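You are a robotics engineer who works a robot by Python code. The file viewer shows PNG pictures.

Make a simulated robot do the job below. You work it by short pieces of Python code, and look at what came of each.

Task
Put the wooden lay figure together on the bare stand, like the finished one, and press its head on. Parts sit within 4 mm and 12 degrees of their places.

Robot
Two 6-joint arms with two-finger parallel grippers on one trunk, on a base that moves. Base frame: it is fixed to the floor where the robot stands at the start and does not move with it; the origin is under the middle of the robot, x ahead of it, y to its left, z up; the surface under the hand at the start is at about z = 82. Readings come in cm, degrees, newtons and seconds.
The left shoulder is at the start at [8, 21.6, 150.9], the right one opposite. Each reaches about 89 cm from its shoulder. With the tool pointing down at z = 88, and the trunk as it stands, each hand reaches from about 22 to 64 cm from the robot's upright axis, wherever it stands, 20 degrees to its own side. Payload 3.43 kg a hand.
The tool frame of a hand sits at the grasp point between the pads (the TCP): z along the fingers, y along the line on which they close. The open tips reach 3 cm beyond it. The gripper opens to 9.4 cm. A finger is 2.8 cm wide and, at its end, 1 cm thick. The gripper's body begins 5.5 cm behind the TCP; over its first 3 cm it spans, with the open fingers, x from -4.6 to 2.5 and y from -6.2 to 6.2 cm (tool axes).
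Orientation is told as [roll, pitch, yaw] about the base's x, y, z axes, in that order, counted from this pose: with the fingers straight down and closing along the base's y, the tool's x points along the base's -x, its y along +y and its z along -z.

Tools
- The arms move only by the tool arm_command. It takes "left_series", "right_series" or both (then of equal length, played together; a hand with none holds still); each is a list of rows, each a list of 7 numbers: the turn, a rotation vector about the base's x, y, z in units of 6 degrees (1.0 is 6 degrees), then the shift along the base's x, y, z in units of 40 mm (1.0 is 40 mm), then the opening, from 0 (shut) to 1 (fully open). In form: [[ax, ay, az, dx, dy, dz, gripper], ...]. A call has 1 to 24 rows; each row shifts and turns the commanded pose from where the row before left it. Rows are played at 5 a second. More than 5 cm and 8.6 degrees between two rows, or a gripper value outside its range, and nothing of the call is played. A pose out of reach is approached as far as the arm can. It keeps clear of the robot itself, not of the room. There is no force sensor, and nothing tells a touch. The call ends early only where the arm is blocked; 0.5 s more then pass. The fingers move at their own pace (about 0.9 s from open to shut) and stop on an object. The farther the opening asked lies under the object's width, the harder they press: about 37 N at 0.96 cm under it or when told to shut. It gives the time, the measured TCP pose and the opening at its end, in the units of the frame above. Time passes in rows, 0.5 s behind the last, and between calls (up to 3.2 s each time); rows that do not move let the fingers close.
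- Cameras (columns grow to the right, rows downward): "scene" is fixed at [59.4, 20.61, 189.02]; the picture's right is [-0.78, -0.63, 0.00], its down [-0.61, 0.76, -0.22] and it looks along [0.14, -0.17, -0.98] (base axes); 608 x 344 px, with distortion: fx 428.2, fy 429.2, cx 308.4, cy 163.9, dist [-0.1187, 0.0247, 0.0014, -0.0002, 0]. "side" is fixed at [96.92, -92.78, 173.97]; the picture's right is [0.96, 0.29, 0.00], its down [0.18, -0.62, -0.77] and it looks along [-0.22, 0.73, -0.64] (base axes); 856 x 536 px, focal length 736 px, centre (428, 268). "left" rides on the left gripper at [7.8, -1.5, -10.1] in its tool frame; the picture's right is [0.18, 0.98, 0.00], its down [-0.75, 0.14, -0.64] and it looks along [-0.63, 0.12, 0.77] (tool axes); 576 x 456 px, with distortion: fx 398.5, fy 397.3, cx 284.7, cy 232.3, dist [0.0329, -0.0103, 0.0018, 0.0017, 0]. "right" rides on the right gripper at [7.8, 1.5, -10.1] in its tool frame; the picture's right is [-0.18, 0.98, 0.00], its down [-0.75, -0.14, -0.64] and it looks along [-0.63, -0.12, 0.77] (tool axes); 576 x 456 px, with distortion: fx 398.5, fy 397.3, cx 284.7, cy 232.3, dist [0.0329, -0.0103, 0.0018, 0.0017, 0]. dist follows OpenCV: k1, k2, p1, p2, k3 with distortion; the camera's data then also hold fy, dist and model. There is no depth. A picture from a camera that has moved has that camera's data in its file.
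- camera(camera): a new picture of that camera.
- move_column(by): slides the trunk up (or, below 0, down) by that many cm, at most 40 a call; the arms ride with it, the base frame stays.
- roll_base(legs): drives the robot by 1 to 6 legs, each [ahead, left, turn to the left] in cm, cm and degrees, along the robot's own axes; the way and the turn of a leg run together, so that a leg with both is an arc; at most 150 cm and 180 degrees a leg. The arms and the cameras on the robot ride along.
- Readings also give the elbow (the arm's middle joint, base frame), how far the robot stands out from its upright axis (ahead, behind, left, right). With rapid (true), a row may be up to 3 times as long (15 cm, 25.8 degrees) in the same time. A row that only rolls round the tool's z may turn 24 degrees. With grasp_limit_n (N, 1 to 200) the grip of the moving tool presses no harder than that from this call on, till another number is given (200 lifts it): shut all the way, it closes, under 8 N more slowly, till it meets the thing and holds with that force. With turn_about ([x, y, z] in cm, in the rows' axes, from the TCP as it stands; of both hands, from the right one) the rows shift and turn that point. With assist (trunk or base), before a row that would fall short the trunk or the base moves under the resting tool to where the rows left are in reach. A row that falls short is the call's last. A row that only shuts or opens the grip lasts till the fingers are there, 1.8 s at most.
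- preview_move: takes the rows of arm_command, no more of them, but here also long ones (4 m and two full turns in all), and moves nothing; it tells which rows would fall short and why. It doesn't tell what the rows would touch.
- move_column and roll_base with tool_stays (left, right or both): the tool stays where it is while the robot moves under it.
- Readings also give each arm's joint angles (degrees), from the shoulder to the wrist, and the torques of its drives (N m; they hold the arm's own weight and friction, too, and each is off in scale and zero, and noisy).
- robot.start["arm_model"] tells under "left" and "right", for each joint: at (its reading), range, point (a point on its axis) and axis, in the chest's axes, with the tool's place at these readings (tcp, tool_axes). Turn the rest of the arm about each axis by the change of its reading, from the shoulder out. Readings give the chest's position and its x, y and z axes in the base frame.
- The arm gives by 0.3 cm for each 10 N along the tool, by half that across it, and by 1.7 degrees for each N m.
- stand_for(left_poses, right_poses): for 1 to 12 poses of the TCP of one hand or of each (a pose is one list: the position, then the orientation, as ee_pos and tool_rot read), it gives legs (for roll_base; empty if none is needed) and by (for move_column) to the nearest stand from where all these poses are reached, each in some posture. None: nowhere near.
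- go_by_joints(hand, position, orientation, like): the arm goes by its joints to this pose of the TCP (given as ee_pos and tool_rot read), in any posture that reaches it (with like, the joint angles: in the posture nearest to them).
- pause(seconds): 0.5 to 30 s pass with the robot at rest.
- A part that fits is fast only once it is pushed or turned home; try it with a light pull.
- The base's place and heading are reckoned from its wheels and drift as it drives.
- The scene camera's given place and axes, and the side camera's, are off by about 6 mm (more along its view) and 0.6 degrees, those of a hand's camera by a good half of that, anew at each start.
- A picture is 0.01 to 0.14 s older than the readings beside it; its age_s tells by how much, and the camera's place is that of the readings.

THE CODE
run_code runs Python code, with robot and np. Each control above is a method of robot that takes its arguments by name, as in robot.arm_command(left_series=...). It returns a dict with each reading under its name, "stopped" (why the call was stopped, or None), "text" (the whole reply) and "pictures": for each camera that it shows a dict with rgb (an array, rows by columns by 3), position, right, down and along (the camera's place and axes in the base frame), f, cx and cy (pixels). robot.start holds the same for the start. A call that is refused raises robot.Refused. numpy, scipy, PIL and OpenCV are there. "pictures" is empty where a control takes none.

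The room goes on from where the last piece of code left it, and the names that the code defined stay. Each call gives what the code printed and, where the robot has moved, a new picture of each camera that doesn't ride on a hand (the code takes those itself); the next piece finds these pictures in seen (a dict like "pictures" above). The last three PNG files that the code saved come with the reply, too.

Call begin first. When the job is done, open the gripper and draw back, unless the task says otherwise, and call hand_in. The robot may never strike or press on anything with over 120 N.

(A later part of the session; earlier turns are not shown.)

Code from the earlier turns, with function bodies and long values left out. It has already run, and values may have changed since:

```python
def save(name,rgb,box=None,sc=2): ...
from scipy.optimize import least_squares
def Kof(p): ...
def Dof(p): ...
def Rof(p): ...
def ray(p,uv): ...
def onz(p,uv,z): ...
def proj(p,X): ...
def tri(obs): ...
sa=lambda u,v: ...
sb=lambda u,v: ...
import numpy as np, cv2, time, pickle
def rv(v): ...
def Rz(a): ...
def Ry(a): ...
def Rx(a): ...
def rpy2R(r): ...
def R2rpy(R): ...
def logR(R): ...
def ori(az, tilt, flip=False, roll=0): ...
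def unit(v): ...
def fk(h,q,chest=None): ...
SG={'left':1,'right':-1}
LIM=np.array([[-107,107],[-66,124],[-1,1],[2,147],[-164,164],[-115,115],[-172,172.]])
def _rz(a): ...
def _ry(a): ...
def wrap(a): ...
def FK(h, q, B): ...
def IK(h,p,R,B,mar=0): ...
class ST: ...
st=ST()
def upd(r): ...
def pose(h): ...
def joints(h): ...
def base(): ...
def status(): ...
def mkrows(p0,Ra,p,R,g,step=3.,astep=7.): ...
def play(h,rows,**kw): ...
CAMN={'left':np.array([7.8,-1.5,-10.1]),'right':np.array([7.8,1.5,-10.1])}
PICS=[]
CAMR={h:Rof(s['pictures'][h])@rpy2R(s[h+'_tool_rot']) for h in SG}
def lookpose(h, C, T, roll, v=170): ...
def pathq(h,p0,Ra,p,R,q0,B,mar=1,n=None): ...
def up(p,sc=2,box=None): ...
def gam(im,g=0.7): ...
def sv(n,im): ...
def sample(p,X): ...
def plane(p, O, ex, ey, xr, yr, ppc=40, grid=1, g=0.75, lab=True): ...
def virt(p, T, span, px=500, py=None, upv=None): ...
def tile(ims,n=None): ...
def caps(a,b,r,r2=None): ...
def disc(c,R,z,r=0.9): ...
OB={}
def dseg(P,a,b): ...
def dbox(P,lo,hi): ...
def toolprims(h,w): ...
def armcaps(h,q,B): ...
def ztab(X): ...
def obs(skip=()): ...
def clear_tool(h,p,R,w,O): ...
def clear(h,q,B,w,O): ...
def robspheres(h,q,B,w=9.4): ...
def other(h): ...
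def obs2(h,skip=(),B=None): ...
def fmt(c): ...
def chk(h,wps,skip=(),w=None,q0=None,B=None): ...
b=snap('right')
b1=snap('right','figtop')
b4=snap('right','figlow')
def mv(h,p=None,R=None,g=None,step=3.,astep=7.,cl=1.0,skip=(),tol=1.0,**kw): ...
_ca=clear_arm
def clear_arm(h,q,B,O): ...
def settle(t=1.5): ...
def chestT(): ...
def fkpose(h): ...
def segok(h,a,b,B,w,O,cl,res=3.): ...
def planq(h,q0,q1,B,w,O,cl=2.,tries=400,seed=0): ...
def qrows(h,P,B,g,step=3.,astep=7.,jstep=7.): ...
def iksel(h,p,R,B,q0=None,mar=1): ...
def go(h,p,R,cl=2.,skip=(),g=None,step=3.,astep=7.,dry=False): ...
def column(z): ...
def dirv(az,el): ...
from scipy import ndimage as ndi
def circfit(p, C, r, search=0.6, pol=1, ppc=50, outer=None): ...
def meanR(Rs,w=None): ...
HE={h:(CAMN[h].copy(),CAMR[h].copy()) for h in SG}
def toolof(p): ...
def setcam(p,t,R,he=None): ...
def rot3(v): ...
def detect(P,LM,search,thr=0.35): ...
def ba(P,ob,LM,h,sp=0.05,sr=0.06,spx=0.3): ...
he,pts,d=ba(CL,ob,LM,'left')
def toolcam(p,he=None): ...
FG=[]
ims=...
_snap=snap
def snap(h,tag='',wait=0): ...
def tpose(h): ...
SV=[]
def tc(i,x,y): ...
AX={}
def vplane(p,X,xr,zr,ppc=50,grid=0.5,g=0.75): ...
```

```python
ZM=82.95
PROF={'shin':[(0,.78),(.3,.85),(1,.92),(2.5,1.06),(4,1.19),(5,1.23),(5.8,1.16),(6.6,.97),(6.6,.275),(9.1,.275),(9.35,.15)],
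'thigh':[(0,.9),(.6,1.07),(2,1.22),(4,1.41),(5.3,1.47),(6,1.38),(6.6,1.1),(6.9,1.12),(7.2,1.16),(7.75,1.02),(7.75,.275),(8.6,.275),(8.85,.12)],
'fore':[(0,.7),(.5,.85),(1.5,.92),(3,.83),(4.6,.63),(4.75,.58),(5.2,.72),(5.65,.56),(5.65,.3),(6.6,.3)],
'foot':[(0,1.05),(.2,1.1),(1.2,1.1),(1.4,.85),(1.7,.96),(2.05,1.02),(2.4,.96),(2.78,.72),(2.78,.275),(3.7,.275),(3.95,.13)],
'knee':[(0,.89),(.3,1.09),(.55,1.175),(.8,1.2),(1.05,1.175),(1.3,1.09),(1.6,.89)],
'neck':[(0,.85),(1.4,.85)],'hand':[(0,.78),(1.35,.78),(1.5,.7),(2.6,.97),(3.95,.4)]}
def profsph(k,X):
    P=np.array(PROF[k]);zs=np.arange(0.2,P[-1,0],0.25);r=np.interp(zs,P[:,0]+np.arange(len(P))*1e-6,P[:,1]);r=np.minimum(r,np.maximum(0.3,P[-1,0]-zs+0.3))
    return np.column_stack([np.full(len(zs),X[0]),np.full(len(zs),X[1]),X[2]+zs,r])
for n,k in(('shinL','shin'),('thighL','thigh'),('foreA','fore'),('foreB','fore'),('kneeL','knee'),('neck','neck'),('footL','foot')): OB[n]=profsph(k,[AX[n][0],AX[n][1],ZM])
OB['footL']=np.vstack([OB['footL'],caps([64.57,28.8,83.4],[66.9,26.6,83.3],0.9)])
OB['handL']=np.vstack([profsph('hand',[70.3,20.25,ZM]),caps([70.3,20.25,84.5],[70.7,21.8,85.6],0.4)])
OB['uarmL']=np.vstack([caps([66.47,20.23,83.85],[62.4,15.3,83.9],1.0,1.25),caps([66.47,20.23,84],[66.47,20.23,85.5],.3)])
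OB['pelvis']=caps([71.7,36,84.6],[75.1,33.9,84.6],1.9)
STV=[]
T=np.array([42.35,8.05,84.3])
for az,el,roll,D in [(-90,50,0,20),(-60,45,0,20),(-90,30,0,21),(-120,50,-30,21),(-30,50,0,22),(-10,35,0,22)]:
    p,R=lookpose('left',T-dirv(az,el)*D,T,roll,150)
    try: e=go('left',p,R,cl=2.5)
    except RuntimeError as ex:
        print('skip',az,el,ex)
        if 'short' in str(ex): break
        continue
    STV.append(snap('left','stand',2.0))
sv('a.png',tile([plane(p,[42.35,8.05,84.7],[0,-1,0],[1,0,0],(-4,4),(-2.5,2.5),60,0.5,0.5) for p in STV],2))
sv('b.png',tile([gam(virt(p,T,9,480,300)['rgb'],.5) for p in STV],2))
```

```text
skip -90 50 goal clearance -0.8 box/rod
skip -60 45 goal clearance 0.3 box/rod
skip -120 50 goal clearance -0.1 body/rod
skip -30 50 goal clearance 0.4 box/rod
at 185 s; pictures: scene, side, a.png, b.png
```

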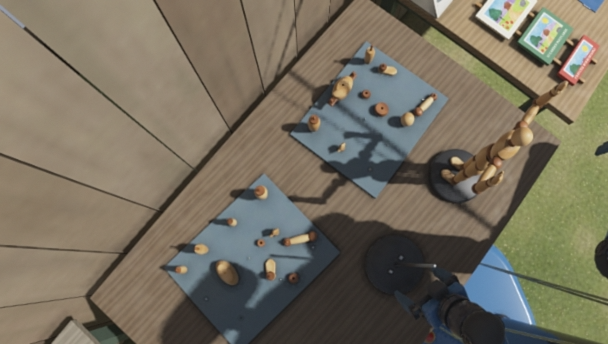

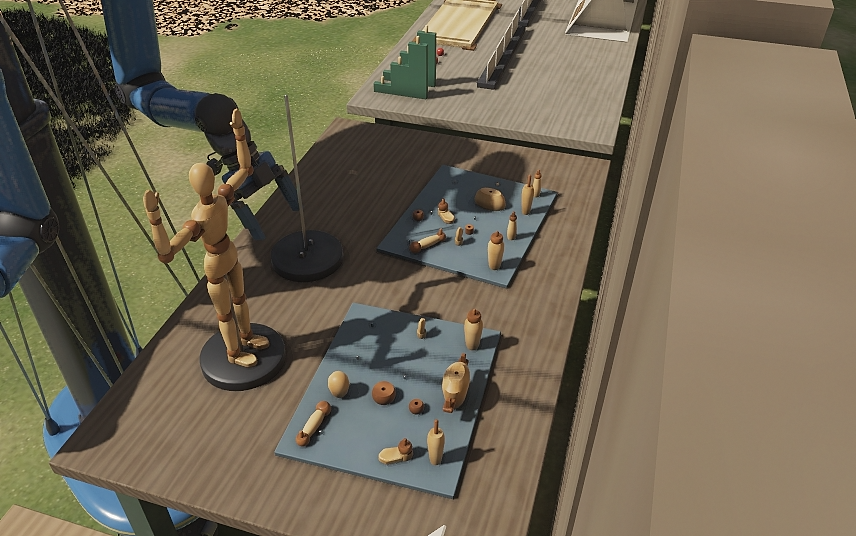

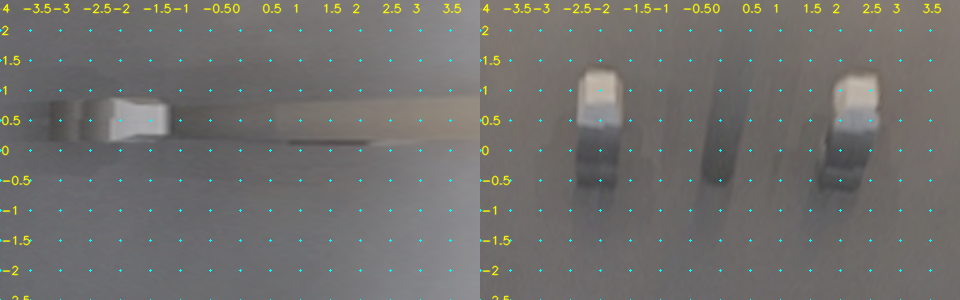

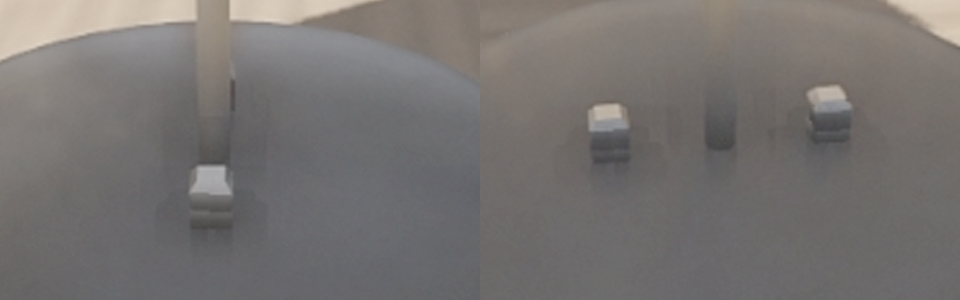

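```python
OB['rod']=caps([42.85,8.05,84],[42.85,8.05,117],0.35);OB['stand']=disc([42.85,8.05],7.3,84.2)
def tryview(h,T,L,store,tag,cl=2.5,v=150):
    T=np.array(T,float)
    for az,el,roll,D in L:
        p,R=lookpose(h,T-dirv(az,el)*D,T,roll,v)
        try: e=go(h,p,R,cl=cl)
        except RuntimeError as ex:
            print('skip',az,el,ex)
            if 'short' in str(ex): raise
            continue
        store.append(snap(h,tag,2.0))
tryview('left',[42.85,8.05,84.5],[(-35,38,0,21),(-60,38,0,21),(-100,38,0,21),(-125,35,-20,22),(-60,55,-150,27)],STV,'stand')
column(150.8)
RT=[]
tryview('left',[42.85,8.05,112],[(-15,0,0,24),(-45,0,-20,24),(-80,0,-60,24),(-60,15,-40,24)],RT,'rodtop')
status()
sv('a.png',tile([gam(virt(p,[42.85,8.05,84.5],9,400,250)['rgb'],.5) for p in STV],3))
sv('b.png',tile([vplane(p,[42.85,8.05,0],(-1.5,1.5),(112,119),70) for p in RT]))
```

```text
skip -60 55 goal clearance -2.8 elbow/column
skip -45 0 goal clearance -5.4 elbow/column
skip -80 0 goal clearance -0.3 elbow/column
skip -60 15 goal clearance -0.2 elbow/column
left [ 31.95  11.31 114.21] [ 18.7 -59.9 -36.4] w 9.43 q [-41.1 -45.6   0.  144.4 -33.2 -44.9  27.4]
right [  9.86 -51.81  95.95] [ -0.1  -0.1 -85.3] w 9.38 q [  86.3   -8.4    0.   108.7   -0.1 -100.2   -1. ]
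base [  0.05   0.04   0.   150.78] [0.05, -0.3, -0.0] t 213.0
at 213 s; pictures: scene, side, a.png, b.png
```

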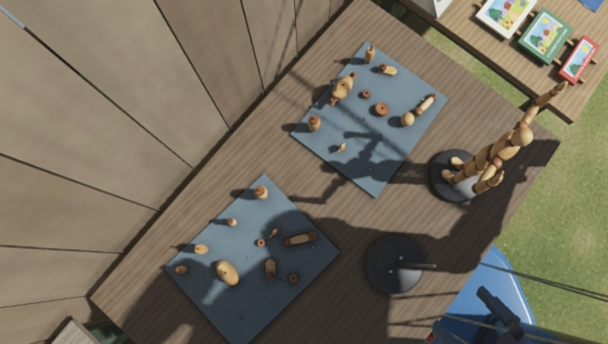

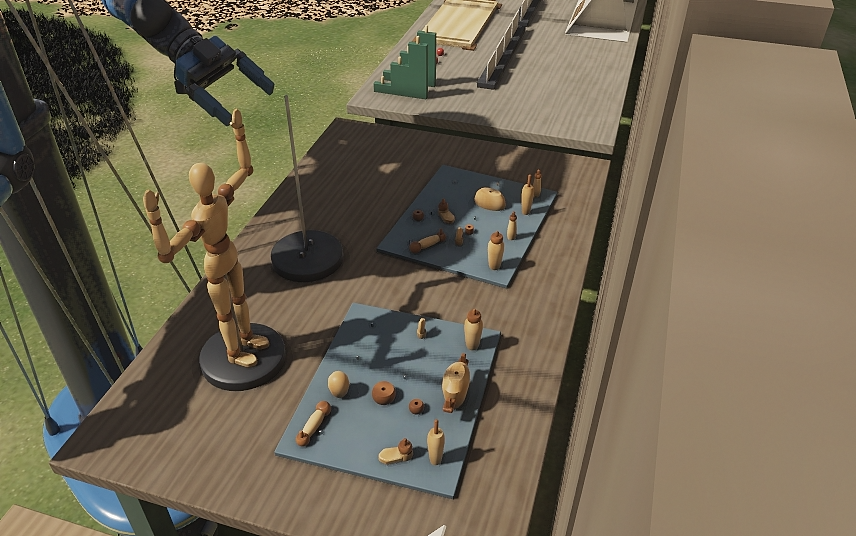

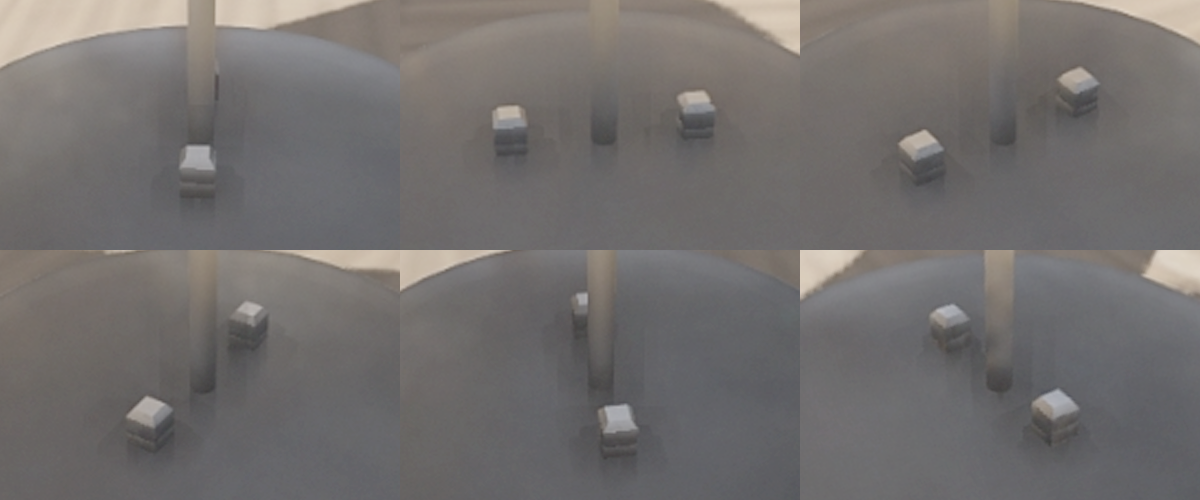

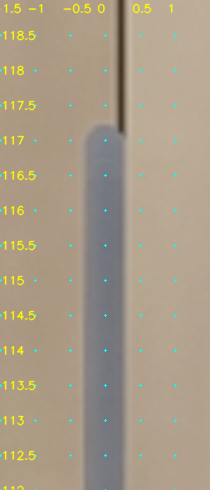

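```python
lib8=r'''
def revc(prof,C,rims=(),dz=0.12,zr=None):
    # contour samples of a turned body (own frame, axis z) seen from C: points, tangents
    P=np.array(prof,float);rho=np.hypot(C[0],C[1]);f0=np.arctan2(C[1],C[0]);X=[];T=[]
    for (z1,r1),(z2,r2) in zip(P,P[1:]):
        if z2-z1<1e-6: continue
        k=(r2-r1)/(z2-z1);n=max(1,int(round((z2-z1)/dz)))
        for t in (np.arange(n)+.5)/n:
            z=z1+(z2-z1)*t;r=r1+(r2-r1)*t;c=(r+k*(C[2]-z))/rho
            if abs(c)>0.97 or (zr and not zr[0]<=z<=zr[1]): continue
            for sg in(1,-1):
                f=f0+sg*np.arccos(c);e=np.array([np.cos(f),np.sin(f),0]);X.append(e*r+[0,0,z]);T.append(e*k+[0,0,1])
    X=np.array(X).reshape(-1,3);T=np.array(T).reshape(-1,3);X2=[];T2=[]
    for z,r in rims:
        for f in np.linspace(0,2*np.pi,max(16,int(2*np.pi*r/dz)),endpoint=False):
            X2.append([r*np.cos(f),r*np.sin(f),z]);T2.append([-np.sin(f),np.cos(f),0])
    if X2: X=np.vstack([X,X2]);T=np.vstack([T,T2])
    m=~revocc(P,X,C,0.035);return X[m],T[m]
def revocc(P,X,C,eps=0.):
    P=np.array(P,float);D=C-X;D/=np.linalg.norm(D,axis=1,keepdims=True);ts=np.concatenate([np.arange(0.1,4,0.08),np.arange(4,14,0.25)])
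    Y=X[:,None]+ts[None,:,None]*D[:,None];z=Y[...,2]
    r=np.interp(z,P[:,0]+np.arange(len(P))*1e-6,P[:,1],left=-1,right=-1)
    return (np.hypot(Y[...,0],Y[...,1])<r-eps).any(1)
def polyc(pts,closed=True,dz=0.08,trim=0.12):
    pts=np.array(pts,float);X=[];T=[]
    for a,b in zip(pts,np.roll(pts,-1,0) if closed else pts[1:]):
        for t in np.linspace(trim,1-trim,max(2,int(np.linalg.norm(b-a)/dz))): X.append(a+(b-a)*t);T.append(unit(b-a))
    return np.array(X),np.array(T)
def boxocc(X,C,lo,hi):
    D=C-X;D=np.where(np.abs(D)<1e-9,1e-9,D);a=(np.array(lo)-X)/D;b=(np.array(hi)-X)/D
    t0=np.minimum(a,b).max(1);t1=np.maximum(a,b).min(1);return (t1>np.maximum(t0,0.002))&(t0<1)
def occ(p,X):
    m=np.zeros(len(X),bool);C=p['position']
    for h,t,R,w in p.get('tools',[]):
        bx,cp=toolprims(h,w);L=(X-t)@R;c=(C-t)@R
        for k,(lo,hi) in bx.items():
            lo=np.array(lo)-0.1;hi=np.array(hi)+0.1
            if k=='body': lo[1]=-7;hi[1]=7;hi[2]+=.25
            m|=boxocc(L,c,lo,hi)
    for prof,A in p.get('occl',[]): m|=revocc(prof,X-A,C-A,-0.08)
    return m
def feat(p):
    if 'F' not in p:
        im=np.log(p['rgb'].astype(np.float32)+20);l=im.mean(2)
        F=np.stack([l,2.0*(im[...,0]-im[...,2]),2.0*(im[...,0]-im[...,1])],2);F[...,0]=cv2.GaussianBlur(l,(0,0),0.5)
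        F[...,1:]=cv2.GaussianBlur(np.ascontiguousarray(F[...,1:]),(0,0),0.8);p['F']=F
    return p['F']
def edgeprof(p,uv,nr,S):
    ss=np.arange(-S-1,S+1.01,0.25);F=feat(p);tg=nr[:,::-1]*[1,-1];acc=0
    for o in(-0.8,0,0.8):
        U=(uv[:,None]+ss[None,:,None]*nr[:,None]+o*tg[:,None]).astype(np.float32);acc=acc+cv2.remap(F,U[...,0],U[...,1],cv2.INTER_CUBIC,borderMode=cv2.BORDER_REPLICATE)/3
    G=np.linalg.norm(acc[:,8:]-acc[:,:-8],axis=2)/2;G=ndi.gaussian_filter1d(G,1.2,axis=1);return ss[4:-4],G
def samples(p,model,pos,R):
    X,T=model((p['position']-pos)@R)
    if len(X)==0: return X,np.zeros((0,2)),np.zeros((0,2))
    W=pos+X@R.T;uv=proj(p,W).reshape(-1,2);t=proj(p,W+0.01*T@R.T).reshape(-1,2)-uv;nt=np.linalg.norm(t,axis=1,keepdims=True);t/=nt+1e-12
    H,Wd=p['rgb'].shape[:2];m=(uv[:,0]>3)&(uv[:,0]<Wd-4)&(uv[:,1]>3)&(uv[:,1]<H-4)&~occ(p,W)&((W-p['position'])@p['along']>1)
    return X[m],uv[m],(t[:,::-1]*[1,-1])[m]
def fit(P,model,pos,R=None,sp=(.5,.5,.5),sr=(0,0,0),sched=(5,3,2,1.5,1.5),coarse=0,piv=(0,0,0),axes=None,verbose=True):
    # sp, sr: prior sd (cm, deg) along axes; 0 fixes
    P=P if isinstance(P,list) else [P];pos0=np.array(pos,float);Ra=np.eye(3) if R is None else R;A=np.eye(3) if axes is None else axes
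    sd=np.array(list(sp)+list(sr),float);fr=sd>0;x=np.zeros(6);piv=np.array(piv,float)
    def pz(x):
        R=rot3(A@x[3:])@Ra;return pos0+A@x[:3]+(Ra-R)@piv,R
    for it,S in enumerate(([coarse] if coarse else [])+list(sched)):
        pos,R=pz(x);Js=[];ds=[];ws=[];ns=0
        for p in P:
            X,uv,nr=samples(p,model,pos,R)
            if len(X)<4: continue
            ns+=len(X);ss,G=edgeprof(p,uv,nr,S*(1.5 if coarse and it==0 else 1))
            if coarse and it==0:
                g=np.arange(-S,S+.01,.5);U=np.stack(np.meshgrid(g,g),-1).reshape(-1,2);Gs=np.tanh(G/0.06)
                idx=np.clip(np.round((U@nr.T-ss[0])*4).astype(int),0,len(ss)-1);sc=Gs[np.arange(len(X))[None],idx].mean(1)*(1-0.15*(U**2).sum(1)/S**2)
                d=nr@U[sc.argmax()];w=np.ones(len(X))*.5
            else:
                pk=np.zeros_like(G);pk[:,1:-1]=G[:,1:-1]*((G[:,1:-1]>=G[:,2:])&(G[:,1:-1]>G[:,:-2]))
                i=(np.tanh(pk/0.12)*np.exp(-(ss/S)**2*.8)).argmax(1).clip(1,len(ss)-2);j=np.arange(len(X));a,b,c=G[j,i-1],G[j,i],G[j,i+1]
                d=ss[i]+0.25*np.clip(.5*(a-c)/(a-2*b+c-1e-9),-1,1);w=np.clip((pk[j,i]-0.008)/0.04,0,1)
            J=np.zeros((len(X),6))
            for k in np.where(fr)[0]:
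                e=x.copy();e[k]+=0.01;p2,R2=pz(e);J[:,k]=((proj(p,p2+X@R2.T).reshape(-1,2)-uv)*nr).sum(1)/0.01
            Js.append(J);ds.append(d);ws.append(w)
        if not Js: raise RuntimeError('nothing visible')
        J=np.vstack(Js)[:,fr];d=np.concatenate(ds);w0=np.concatenate(ws);dx=np.zeros(fr.sum())
        for k in range(8):
            r=d-J@dx;w=w0/(1+(r/(max(0.6,S/(1+k))))**2)**2;H=J.T@(J*w[:,None])/1.2**2+np.diag(1/sd[fr]**2)
            dx=np.linalg.solve(H,J.T@(w*d)/1.2**2-x[fr]/sd[fr]**2)
        x[fr]+=dx
    pos,R=pz(x);r=d-J@dx;cov=np.zeros((6,6));cov[np.ix_(fr,fr)]=np.linalg.inv(H)
    o={'pos':pos,'R':R,'x':x,'sd':np.sqrt(np.diag(cov)),'cov':cov,'inl':float(((np.abs(r)<0.8)&(w0>.2)).mean()),'n':ns,'model':model}
    if verbose: print('  fit',pos,'dx',x[fr],'sd',o['sd'][fr],'inl %.2f n %d'%(o['inl'],ns))
    return o
def ov(p,T,span,items,px=420,py=None,g=0.65,every=2):
    v=virt(p,T,span,px,py);im=gam(v['rgb'],g).copy();cols=[(0,255,0),(255,0,255),(0,255,255),(255,255,0)]
    for n,o in enumerate(items):
        if isinstance(o,dict): X=samples(p,o['model'],o['pos'],o['R'])[0];W=(o['pos']+X@o['R'].T)
        else: W=np.atleast_2d(o)
        if len(W)==0: continue
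        for u in proj(v,W).reshape(-1,2): cv2.circle(im,(int(round(u[0]*16)),int(round(u[1]*16))),10 if isinstance(o,dict) else 28,cols[n%4],-1,cv2.LINE_AA,4)
    return im
def M(model,pos,R=None): return {'model':model,'pos':np.array(pos,float),'R':np.eye(3) if R is None else R}
def cat(*L): return np.vstack([a[0] for a in L]),np.vstack([a[1] for a in L])
def shift(a,d): return a[0]+np.array(d,float),a[1]
def rev(k,rims=(),zr=None,dz=0.12):
    return lambda C: revc(PROF[k] if isinstance(k,str) else k,C,rims,dz,zr)
'''
exec(lib8)
def snap(h,tag='',wait=0):
    p=_snap(h,tag,wait)
    if h in SG:
        setcam(p,*toolof(p));o=other(h);p['tools']=[(h,p['t'],p['R'],p['w']),(o,*tpose(o),st.r[o+'_gripper_width'])]
    return p
for p in PICS:
    if 't' in p: p['tools']=[(p['cam'],p['t'],p['R'],p['w'])]
def pinm(C,a=0.225,b=0.35,zc=-0.22,zb=-0.6):
    sq=np.array([[1,1],[-1,1],[-1,-1],[1,-1.]]);top=np.c_[sq*a,np.zeros(4)];mid=np.c_[sq*b,np.full(4,zc)];L=[polyc(top)]
    ang=wrap(np.degrees(np.arctan2(sq[:,1]*b-C[1],sq[:,0]*b-C[0])-np.arctan2(-C[1],-C[0])))
    for i in(ang.argmin(),ang.argmax()): L.append(polyc([mid[i],mid[i]+[0,0,zb-zc]],False))
    for i in range(4):
        n=(sq[i]+sq[(i+1)%4])/2
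        if n@C[:2]>2: L.append(polyc([mid[i],mid[(i+1)%4]],False))
    return cat(*L)
def tv(i,x,y,T=[42.85,8.05,84.5]):
    v=virt(STV[i],T,9,400,250);return (v,(x-400*(i%3),y-250*(i//3)))
A,r=tri([tv(0,198,150),tv(1,509,111),tv(2,921,136),tv(3,150,403),tv(4,617,410),tv(5,1056,397)]);print(A,r)
Bp,r=tri([tv(1,695,96),tv(2,1078,73),tv(3,250,308),tv(5,949,310)]);print(Bp,r)
oL=fit(STV,pinm,A,sched=(2,1.5,1.5));oR=fit([STV[i] for i in(1,2,3,5)],pinm,Bp,sched=(2,1.5,1.5))
rodm=rev([(0,.275),(33,.275)],dz=0.3)
oRod=fit(STV+RT,rodm,[42.85,8.05,84.2],sp=(.3,.3,0),sr=(1,1,0))
dm=lambda C: revc([(-1,7),(0,7)],C,[(0,7)],0.3)
sv('a.png',tile([ov(p,[42.85,8.05,84.5],6,[oL,oR,oRod],440,300,.5) for p in STV],3))
sv('b.png',vplane(STV[1],oL['pos'],(-1.5,5.5),(83,86),130,0.25,.5))
```

```text
[42.835 10.06  85.099] [[0.2, -1.7], [-0.2, -0.5], [0.6, 0.3], [-0.1, 0.5], [0.1, 2.2], [-0.6, -0.5]]
[42.781  5.876 85.08 ] [[0.7, -0.1], [0.3, 0.1], [-0.9, -0.3], [0.8, 0.3]]
  fit [42.837 10.078 85.07 ] dx [ 0.001  0.018 -0.029] sd [0.008 0.011 0.01 ] inl 0.80 n 248
  fit [42.779  5.869 85.068] dx [-0.002 -0.008 -0.012] sd [0.012 0.014 0.012] inl 0.90 n 176
  fit [42.812  7.963 84.2  ] dx [-0.038 -0.087 -0.215  0.068] sd [0.013 0.011 0.053 0.155] inl 0.84 n 404
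at 213 s; pictures: a.png, b.png
```

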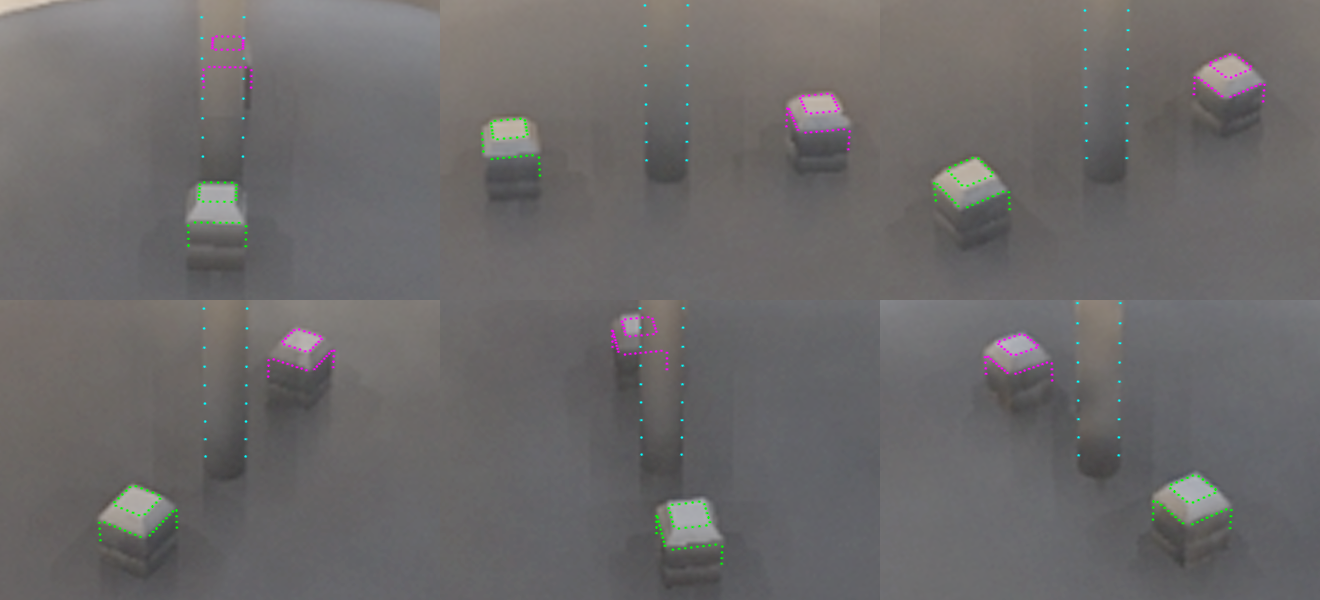

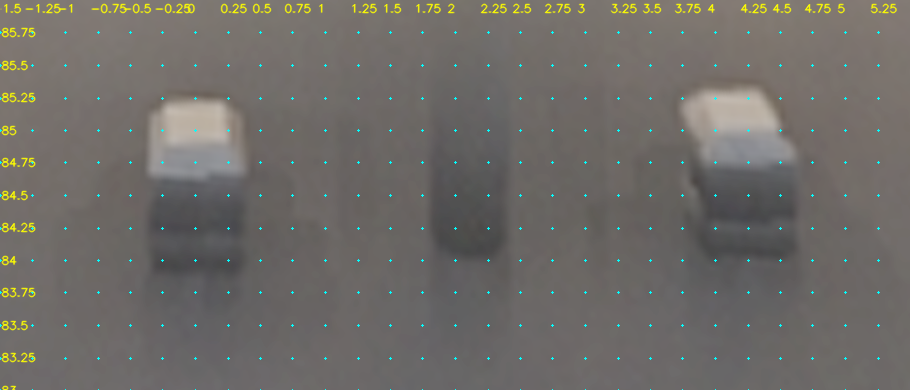

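```python
PINL=oL['pos'].copy();PINR=oR['pos'].copy();ROD=(PINL+PINR)/2;ZS=84.2;YAW=-np.degrees(np.arctan2(PINL[0]-PINR[0],PINL[1]-PINR[1]));print(ROD,YAW)
print(go('left',[48,42,102],ori(0,10)))
column(142)
CR=[]
T=ROD
for L,v in (([(5,38,0,20),(35,38,0,20),(65,38,0,21),(20,25,0,19),(20,35,50,21),(30,35,-50,21),(15,50,160,27),(40,55,-100,27),(20,45,90,24)],150),([(10,35,0,16.5),(45,30,0,27)],230),([(20,45,0,24),(45,35,20,18)],40)):
    tryview('right',T,L,CR,'calR',2.5,v)
status()
sv('a.png',tile([ov(p,ROD,9,[PINL,PINR],300,220,.5) for p in CR],4))
```

```text
[42.808  7.973 85.069] -0.7860860261314883
(array([-0.06, -0.1 ,  0.07]), array([ 0.196, -0.201, -0.265]))
skip 5 38 no path
skip 35 38 no path
skip 65 38 no path
skip 20 25 no path
skip 20 35 goal clearance 0.8 tip-/rod
skip 30 35 no path
skip 15 50 goal clearance -6.3 wrist/column
skip 40 55 no path
skip 20 45 no path
skip 10 35 goal clearance -0.7 tip+/stand
skip 45 30 no path
skip 20 45 no path
skip 45 35 goal clearance 1.2 fin-/rod
left [48.02 41.86 93.36] [  0.2 -10.2  -0.3] w 9.43 q [ 29.1  10.6   0.   97.6   4.8 -99.1 -28.2]
right [  9.89 -51.81  87.12] [ -0.1   0.  -85.3] w 9.38 q [  86.3   -8.4    0.   108.7   -0.1 -100.2   -0.9]
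base [ -0.05   0.01   0.   141.97] [0.05, -0.3, -0.0] t 218.3
Traceback (most recent call last):
  File "code29", line 10, in <module>
    sv('a.png',tile([ov(p,ROD,9,[PINL,PINR],300,220,.5) for p in CR],4))
               ~~~~^^^^^^^^^^^^^^^^^^^^^^^^^^^^^^^^^^^^^^^^^^^^^^^^^^^^
ValueError: max() iterable argument is empty
at 218 s; pictures: scene, side
```

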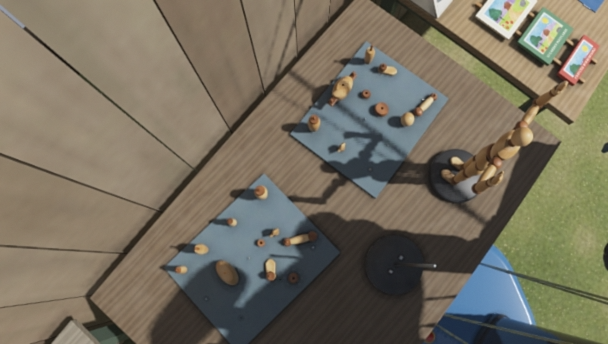

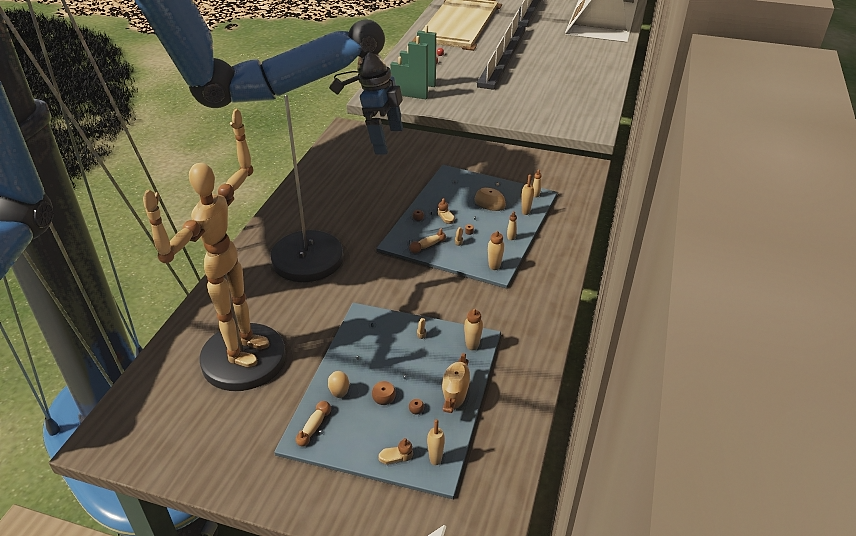

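```python
lib9=r'''
WQ=np.array([1,1,0,.8,.45,.45,.3])
def planq(h,q0,q1,B,w,O,cl=2.,tmax=25,seed=0):
    ok=lambda a,b: segok(h,a,b,B,w,O,cl)
    if ok(q0,q1): return [q0,q1]
    rng=np.random.default_rng(seed);lo=LIM[:,0]+2;hi=LIM[:,1]-2;hi[5]=-12;lo[2]=hi[2]=0
    Ta=[[q0],[-1]];Tb=[[q1],[-1]];t0=time.time();P=None;it=0
    def ext(T,q,maxn):
        i=int(np.argmin(np.linalg.norm((np.array(T[0])-q)*WQ,axis=1)));n=0
        while n<maxn:
            a=T[0][i];d=np.linalg.norm((q-a)*WQ);b=q if d<8 else a+(q-a)*8/d
            if not ok(a,b): return (i if n else None),False
            T[0].append(b);T[1].append(i);i=len(T[0])-1;n+=1
            if d<8: return i,True
        return i,False
    def tr(T,i):
        L=[]
        while i>=0: L.append(T[0][i]);i=T[1][i]
        return L
    while time.time()-t0<tmax and P is None:
        it+=1;A,C=(Ta,Tb) if it%2 else (Tb,Ta)
        q=np.clip(q0+(q1-q0)*rng.random()+rng.normal(size=7)*min(20+it*.3,50),lo,hi)
        i,_=ext(A,q,4)
        if i is None: continue
        j,done=ext(C,A[0][i],100)
        if done:
            P=tr(A,i)[::-1]+tr(C,j)[1:]
            if A is Tb: P=P[::-1]
    if P is None: return None
    for k in range(40):
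        if len(P)<3: break
        i,j=sorted(rng.choice(len(P),2,replace=False))
        if j-i>1 and ok(P[i],P[j]): P=P[:i+1]+P[j:]
    return P
def sweep(B1,skip=(),n=None):
    B0=base();B1=np.array(B1,float);O=obs(skip);n=n or int(np.abs(B1-B0).max()/1.5)+2
    return min((clear(h,joints(h),B0+(B1-B0)*t,st.r[h+'_gripper_width'],O)+(h,) for h in SG for t in np.linspace(0,1,n)))
def column(z,cl=1.5,skip=()):
    B=base();z=min(z,150.8);c=sweep([B[0],B[1],B[2],z],skip)
    if c[0]<cl and c[2]!='column': raise RuntimeError('column clearance %s'%(c,))
    if abs(z-B[3])>0.3: return upd(robot.move_column(by=float(z-B[3])))
'''
exec(lib9)
t=time.time();O=obs2('right')
for i in range(50): clear('right',joints('right'),base(),9.4,O)
print((time.time()-t)/50,len(O[0]))
column(150.8)
t=time.time()
print(go('right',[30,0,97],ori(20,30),cl=3));print(time.time()-t)
status()
```

```text
0.001278519630432129 726
(array([ 0.06,  0.1 , -0.2 ]), array([-0.197,  0.034,  0.2  ]))
5.203790903091431
left [ 47.87  41.8  102.05] [  0.2 -10.2  -0.3] w 9.43 q [ 29.1  10.6   0.   97.9   4.8 -99.5 -28.2]
right [30.06  0.1  96.8 ] [ -0.2 -29.9  20.3] w 9.38 q [-55.8 -21.7   0.  116.7 -18.1 -71.1  37.9]
base [  0.     0.04   0.   150.63] [0.05, -0.3, -0.0] t 226.5
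at 226 s; pictures: scene, side
```

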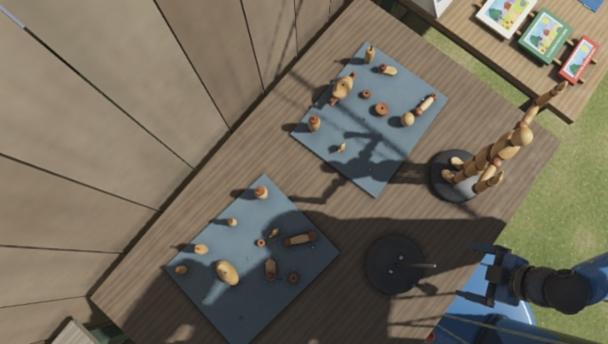

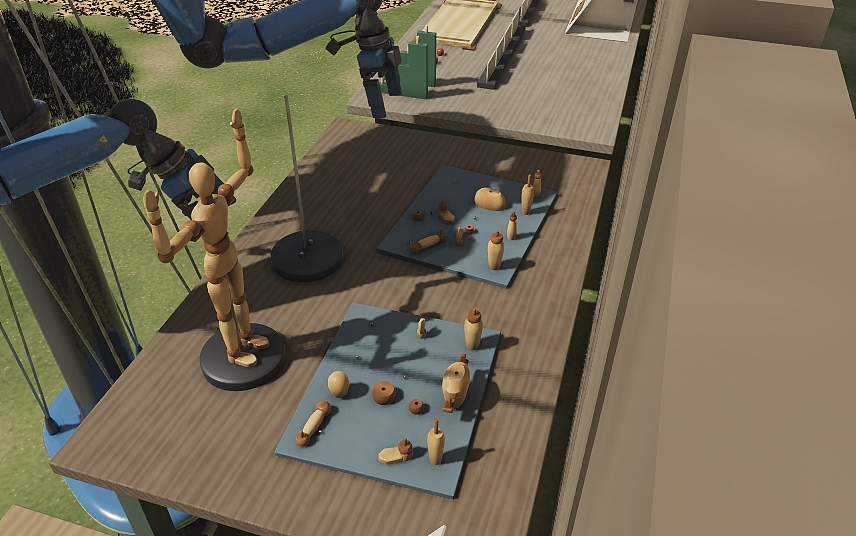

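```python
CR=[]
T=ROD
for L,v in (([(5,38,0,20),(35,38,0,20),(60,35,0,21),(20,25,0,19),(20,30,50,23),(30,35,-50,21),(30,55,-100,27),(20,45,90,25),(25,55,-150,27)],150),([(10,35,0,19),(45,30,0,27)],230),([(20,45,0,24),(45,35,20,20)],40)):
    tryview('right',T,L,CR,'calR',2.5,v)
status()
sv('a.png',tile([ov(p,ROD,9,[PINL,PINR],300,220,.5) for p in CR],4))
```

```text
["right hand out of reach, approached as far as the arm can: row 5 (row 5: the arm would meet the robot's body; short by 0.4 cm and 6.0 degrees)"]
skip 20 30 stopped or short
Traceback (most recent call last):
  File "code31", line 5, in <module>
    tryview('right',T,L,CR,'calR',2.5,v)
    ~~~~~~~^^^^^^^^^^^^^^^^^^^^^^^^^^^^^
  File "code27", line 7, in tryview
    try: e=go(h,p,R,cl=cl)
           ~~^^^^^^^^^^^^^
RuntimeError: stopped or short
at 244 s; pictures: scene, side
```

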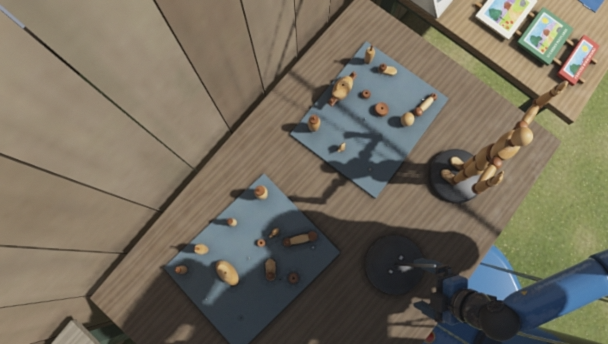

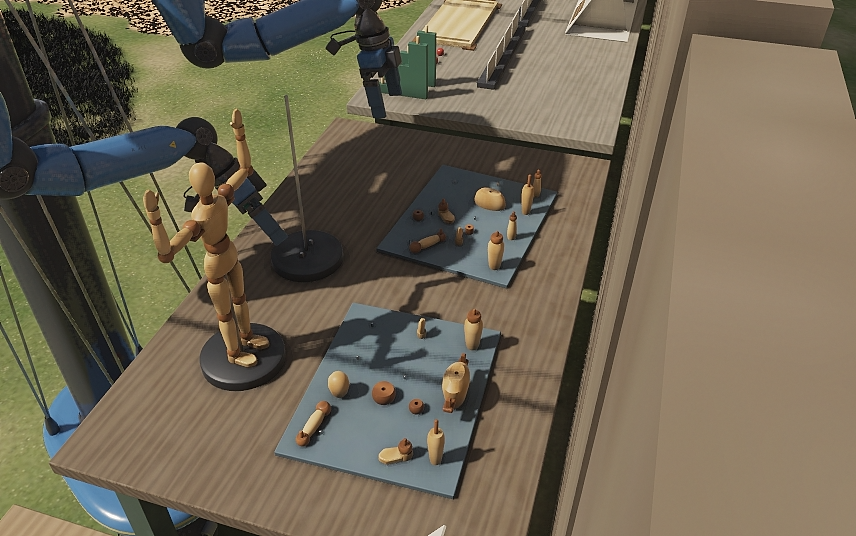

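```python
status();p,R,S_,E_,W_=FK('right',joints('right'),base());print(E_,W_,[np.hypot(*(E_+(W_-E_)*t)[:2]).round(1) for t in np.linspace(0,1,8)])
def clear_arm(h,q,B,O):
    out=_ca(h,q,B,O);p,R,S,E,W=FK(h,q,B);Rb=_rz(B[2])
    X=np.vstack([E+(W-E)*np.linspace(0,1,6)[:,None],p]);l=(X-[B[0],B[1],0])@Rb
    d=np.hypot(l[:,0]-np.clip(l[:,0],-8,0),l[:,1])-np.array([17.2,16.2,15.6,15.2,15,15,15]);out.append((2*d.min(),'arm','column'))
    return out
print(fmt(clear('right',joints('right'),base(),9.4,obs2('right'))))
for L,v in (([(30,35,-50,21),(30,55,-100,27),(35,50,90,25),(25,55,-150,27)],150),([(20,35,0,19),(45,30,0,27)],230),([(20,45,0,24),(45,35,20,20)],40)):
    tryview('right',T,L,CR,'calR',2.5,v)
status()
sv('a.png',tile([ov(p,ROD,9,[PINL,PINR],300,220,.5) for p in CR],4))
```

```text
left [ 47.88  41.81 102.04] [  0.2 -10.2  -0.3] w 9.43 q [ 29.1  10.6   0.   97.9   4.8 -99.5 -28.2]
right [34.89  8.25 89.23] [-20.8 -24.4  49.9] w 9.38 q [-60.1  -3.3   0.   86.4 -27.4 -65.3  22.5]
base [  0.02   0.06   0.   150.63] [0.05, -0.3, -0.0] t 244.3
[  8.796 -20.098 114.257] [ 24.292   6.85  106.768] [np.float64(21.9), np.float64(19.6), np.float64(18.1), np.float64(17.6), np.float64(18.3), np.float64(19.9), np.float64(22.3), np.float64(25.2)]
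2.3 tip+/table
["right hand out of reach, approached as far as the arm can: row 3 (row 3: the arm would meet the robot's body; short by 0.7 cm and 6.0 degrees)"]
skip 35 50 stopped or short
Traceback (most recent call last):
  File "code32", line 10, in <module>
    tryview('right',T,L,CR,'calR',2.5,v)
    ~~~~~~~^^^^^^^^^^^^^^^^^^^^^^^^^^^^^
  File "code27", line 7, in tryview
    try: e=go(h,p,R,cl=cl)
           ~~^^^^^^^^^^^^^
RuntimeError: stopped or short
at 262 s; pictures: scene, side
```

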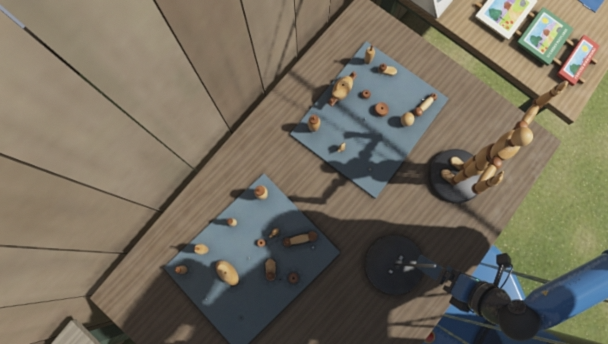

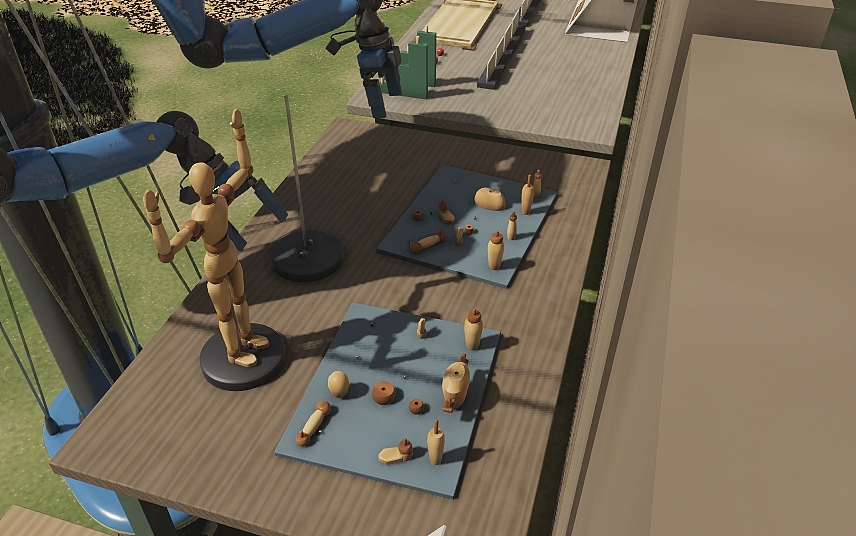

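```python
p,R,S_,E_,W_=FK('right',joints('right'),base());print(E_,W_,np.array([np.hypot(*(E_+(W_-E_)*t)[:2]).round(1) for t in np.linspace(0,1,8)]))
def clear_arm(h,q,B,O):
    out=_ca(h,q,B,O);p,R,S,E,W=FK(h,q,B);Rb=_rz(B[2])
    X=np.vstack([E+(W-E)*np.linspace(0,1,8)[:,None],p]);l=(X-[B[0],B[1],0])@Rb
    d=np.hypot(l[:,0]-np.clip(l[:,0],-8,0),l[:,1])-16.9;out.append((3*d.min(),'arm','column'))
    return out
print(fmt(clear('right',joints('right'),base(),9.4,obs2('right'))))
for L,v in (([(55,50,80,26),(25,55,-150,27)],150),([(20,35,0,19),(45,30,0,27)],230),([(20,45,0,24),(45,35,20,20)],40)):
    tryview('right',T,L,CR,'calR',2.5,v)
status()
sv('a.png',tile([ov(p,ROD,9,[PINL,PINR],300,220,.5) for p in CR],4))
```

```text
[  7.228 -22.944 114.257] [ 22.004   4.847 108.625] [24.1 21.1 18.9 17.5 17.2 18.  19.9 22.5]
0.9 arm/column
skip 20 35 goal clearance 1.1 tip+/stand
left [ 47.88  41.8  102.05] [  0.3 -10.2  -0.3] w 9.43 q [ 29.1  10.6   0.   97.9   4.8 -99.5 -28.2]
right [38.86  6.37 93.79] [-27.6 -33.1  82.2] w 9.38 q [-44.2 -11.5   0.   98.7  -5.5 -45.5 -27.3]
base [ -0.05   0.06   0.   150.51] [0.05, -0.3, -0.0] t 290.9
at 291 s; pictures: scene, side, a.png
```

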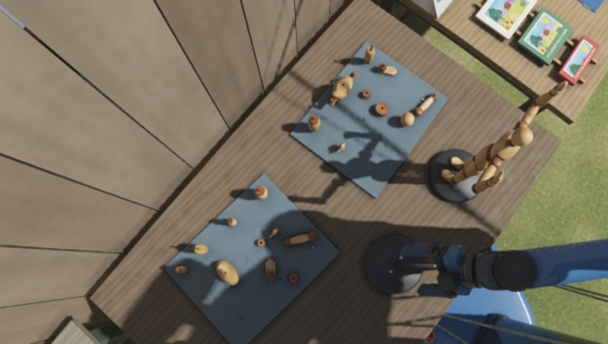

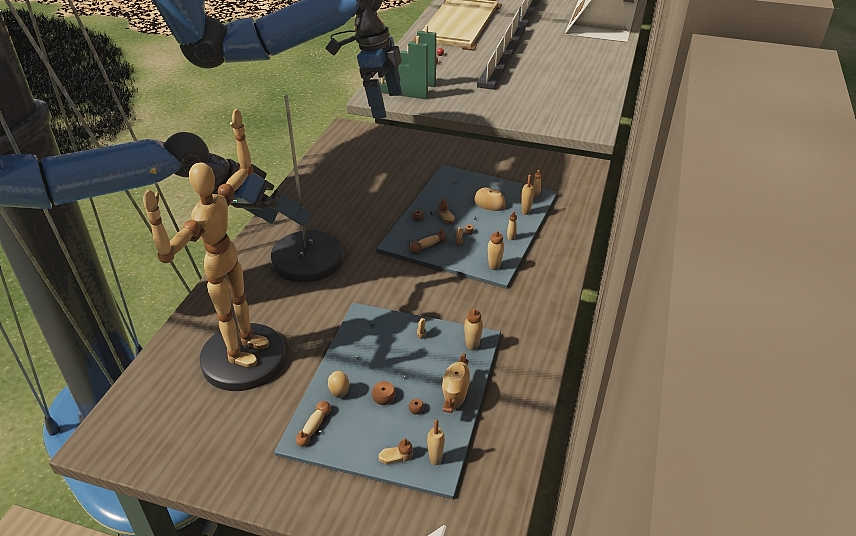

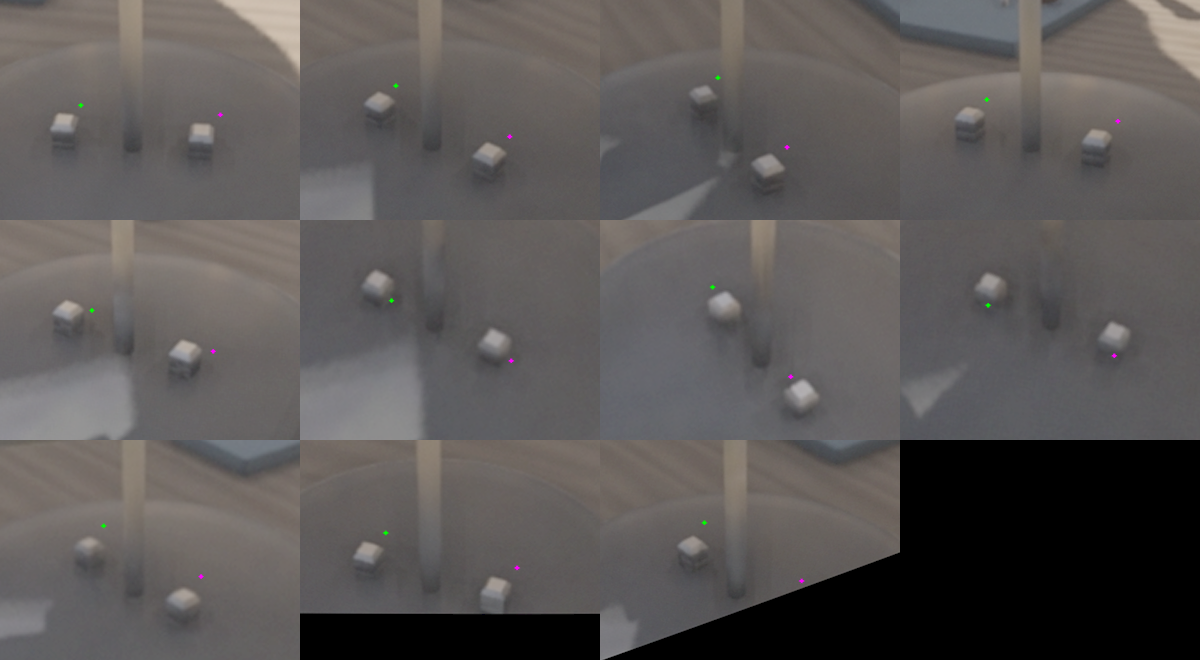

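```python
clk=[((65,119),(202,129)),((380,100),(489,151)),((703,91),(767,164)),((970,113),(1097,136)),((68,309),(185,348)),((377,281),(494,339)),((723,300),(802,390)),((991,283),(1115,331)),((89,545),(182,597)),((368,549),(496,586)),((692,544),None)]
ob=[]
for i,(p,c) in enumerate(zip(CR,clk)):
    v=virt(p,ROD,9,300,220)
    for X,u in zip((PINL,PINR),c):
        if u is None: continue
        o,d=ray(v,(u[0]-300*(i%4),u[1]-220*(i//4)));ob.append((i,X,proj(p,o+20*d),None))
def hefit(P,ob,h,spx,extra=None):
    T=[toolof(p) for p in P];n=len(P)
    def f(x):
        he=(CAMN[h]+x[:3],rot3(x[3:6])@CAMR[h]);d=x[6:].reshape(n,6)
        for p,(t,R),dd in zip(P,T,d): setcam(p,t+dd[:3],rot3(dd[3:])@R,he)
        r=np.concatenate([(proj(P[i],X)-uv) if nr is None else [(proj(P[i],X)-uv)@nr] for i,X,uv,nr in ob])/spx;f.r=r*spx
        r=r/(1+r**2/4)**.3
        return np.concatenate([r,(d/([.045]*3+[.06]*3)).ravel(),x[:3]/.7,x[3:6]/.5]+([extra(he)] if extra else []))
    o=least_squares(f,np.zeros(6+6*n));f(o.x);print('he',o.x[:6],'sd',np.sqrt(np.diag(np.linalg.inv(o.jac.T@o.jac)))[:6],'med',np.median(np.abs(f.r)),np.sqrt((o.x[6:].reshape(n,6)**2).mean(0)))
    return (CAMN[h]+o.x[:3],rot3(o.x[3:6])@CAMR[h])
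heR=hefit(CR,ob,'right',0.8)
ob=[]
for i,p in enumerate(CR):
    for X,u in zip((PINL,PINR),clk[i]):
        if u is None: continue
        o=fit(p,pinm,X,Rz(YAW),sp=(.2,.2,0),axes=Rof(p).T,sched=(2,1.5,1.5),verbose=False);ob.append((i,X,proj(p,o['pos']),None))
    Xs=np.array([[ROD[0],ROD[1],z] for z in np.arange(85,116,0.5)]);uv=proj(p,Xs);m=(uv[:,0]>10)&(uv[:,0]<565)&(uv[:,1]>10)&~occ(p,Xs)&((Xs-p['position'])@p['along']>3)
    zz=Xs[m][:,2]
    if len(zz)>12:
        z1=zz[0]+np.sum(np.cumsum(np.diff(zz)>0.6)==0)*.5-1.5
        o=fit(p,rev([(-1.5,.275),(1.5,.275)]),[ROD[0],ROD[1],z1],sp=(.3,.3,0),sched=(3,2,1.5),verbose=False)
        t=unit(proj(p,[ROD[0],ROD[1],z1+.1])-proj(p,[ROD[0],ROD[1],z1]))
        if o['inl']>.6: ob.append((i,np.array([ROD[0],ROD[1],z1]),proj(p,o['pos']),np.array([t[1],-t[0]])))
print(len(ob));heR=hefit(CR,ob,'right',0.3);HE['right']=heR
q=toolcam(CR[0]);q2=toolcam(CR[6])
sv('a.png',tile([plane(x,[0,sg*(4.69+.1),0],[1,0,0],[0,0,-1],(-2.5,2.5),(-4,1),70,grid=0.5,g=0.5) for x in(q,q2) for sg in(1,-1)],4))
```

```text
he [-0.065 -0.765 -0.334  0.441 -0.633  0.168] sd [0.094 0.106 0.103 0.248 0.252 0.232] med 0.3450402777586419 [0.024 0.028 0.026 0.011 0.01  0.007]
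24
he [ 0.047 -0.63  -0.243  0.748 -0.357  0.416] sd [0.062 0.056 0.058 0.172 0.145 0.078] med 0.07137854116768949 [0.026 0.043 0.026 0.014 0.011 0.012]
at 291 s; pictures: a.png
```

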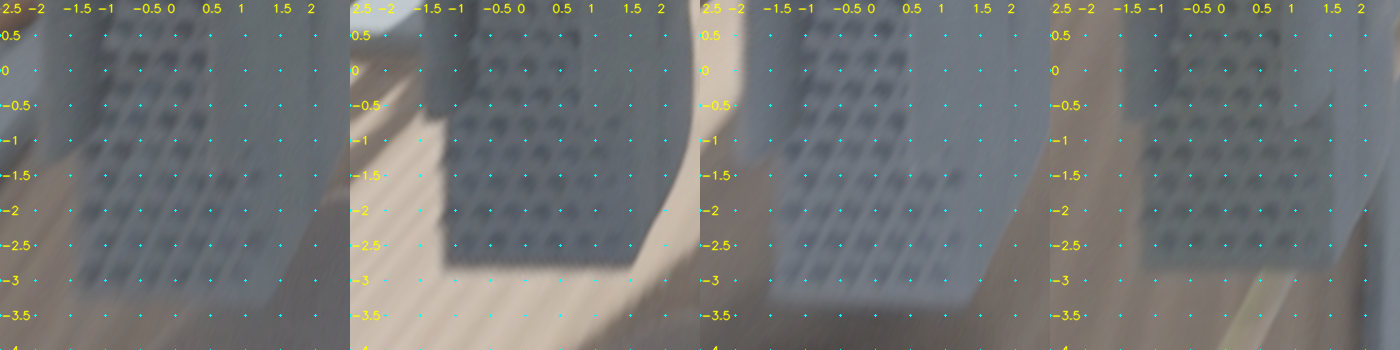

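```python
q=toolcam(CR[0]);fo=[(np.array([sx*1.4,sg*4.79,3.0]),proj(q,[x,sg*4.79,z])) for sx,sg,x,z in((-1,1,-1.52,3.33),(1,1,1.32,3.33),(-1,-1,-1.13,2.8),(1,-1,1.55,2.8))]
def ex(he):
    q=toolcam(CR[0],he);return np.concatenate([(proj(q,X)-u)/0.7 for X,u in fo])
heR=hefit(CR,ob,'right',0.3,ex);print(ex(heR)*.7);HE['right']=heR
for p in (b,b1,b4):
    p['rawpos']=np.array(p['position']);p['rawR']=Rof(p);p['fp'],p['fR']=p['tp'],p['tR'];setcam(p,*toolof(p));p['tools']=[('right',p['t'],p['R'],9.4)]
FV=[]
print(go('right',[31,0,98],ori(20,35)))
for P_,R_ in (([33,-8,112],ori(-10,60)),([33,-11,115],ori(5,70)),([33,-14,114],ori(-25,65))):
    try: go('right',np.array(P_,float),R_,cl=3)
    except RuntimeError as e: print(e);continue
    FV.append(snap('right','fig',2))
sv('a.png',tile([gam(up(p,1,(0,0,576,330)))[::-1,::-1] for p in FV],2))
sv('b.png',tile([plane(p,[43.5,0,0],[0,-1,0],[0,0,1],(7,32),z,30,1) for p,z in((b1,(106,122)),(b,(94,110)))],1))
```

```text
he [-0.067 -0.483 -0.324  0.5   -0.02   0.391] sd [0.035 0.039 0.033 0.11  0.114 0.067] med 0.0800359811559588 [0.03  0.062 0.037 0.017 0.008 0.012]
[ 0.625  0.503  0.282 -0.128  1.629  1.215  1.013 -0.213]
(array([0.17, 0.05, 0.07]), array([ 0.034, -0.094, -0.4  ]))
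goal clearance -1.8 arm/column
goal clearance 1.3 arm/column
at 297 s; pictures: scene, side, a.png, b.png
```

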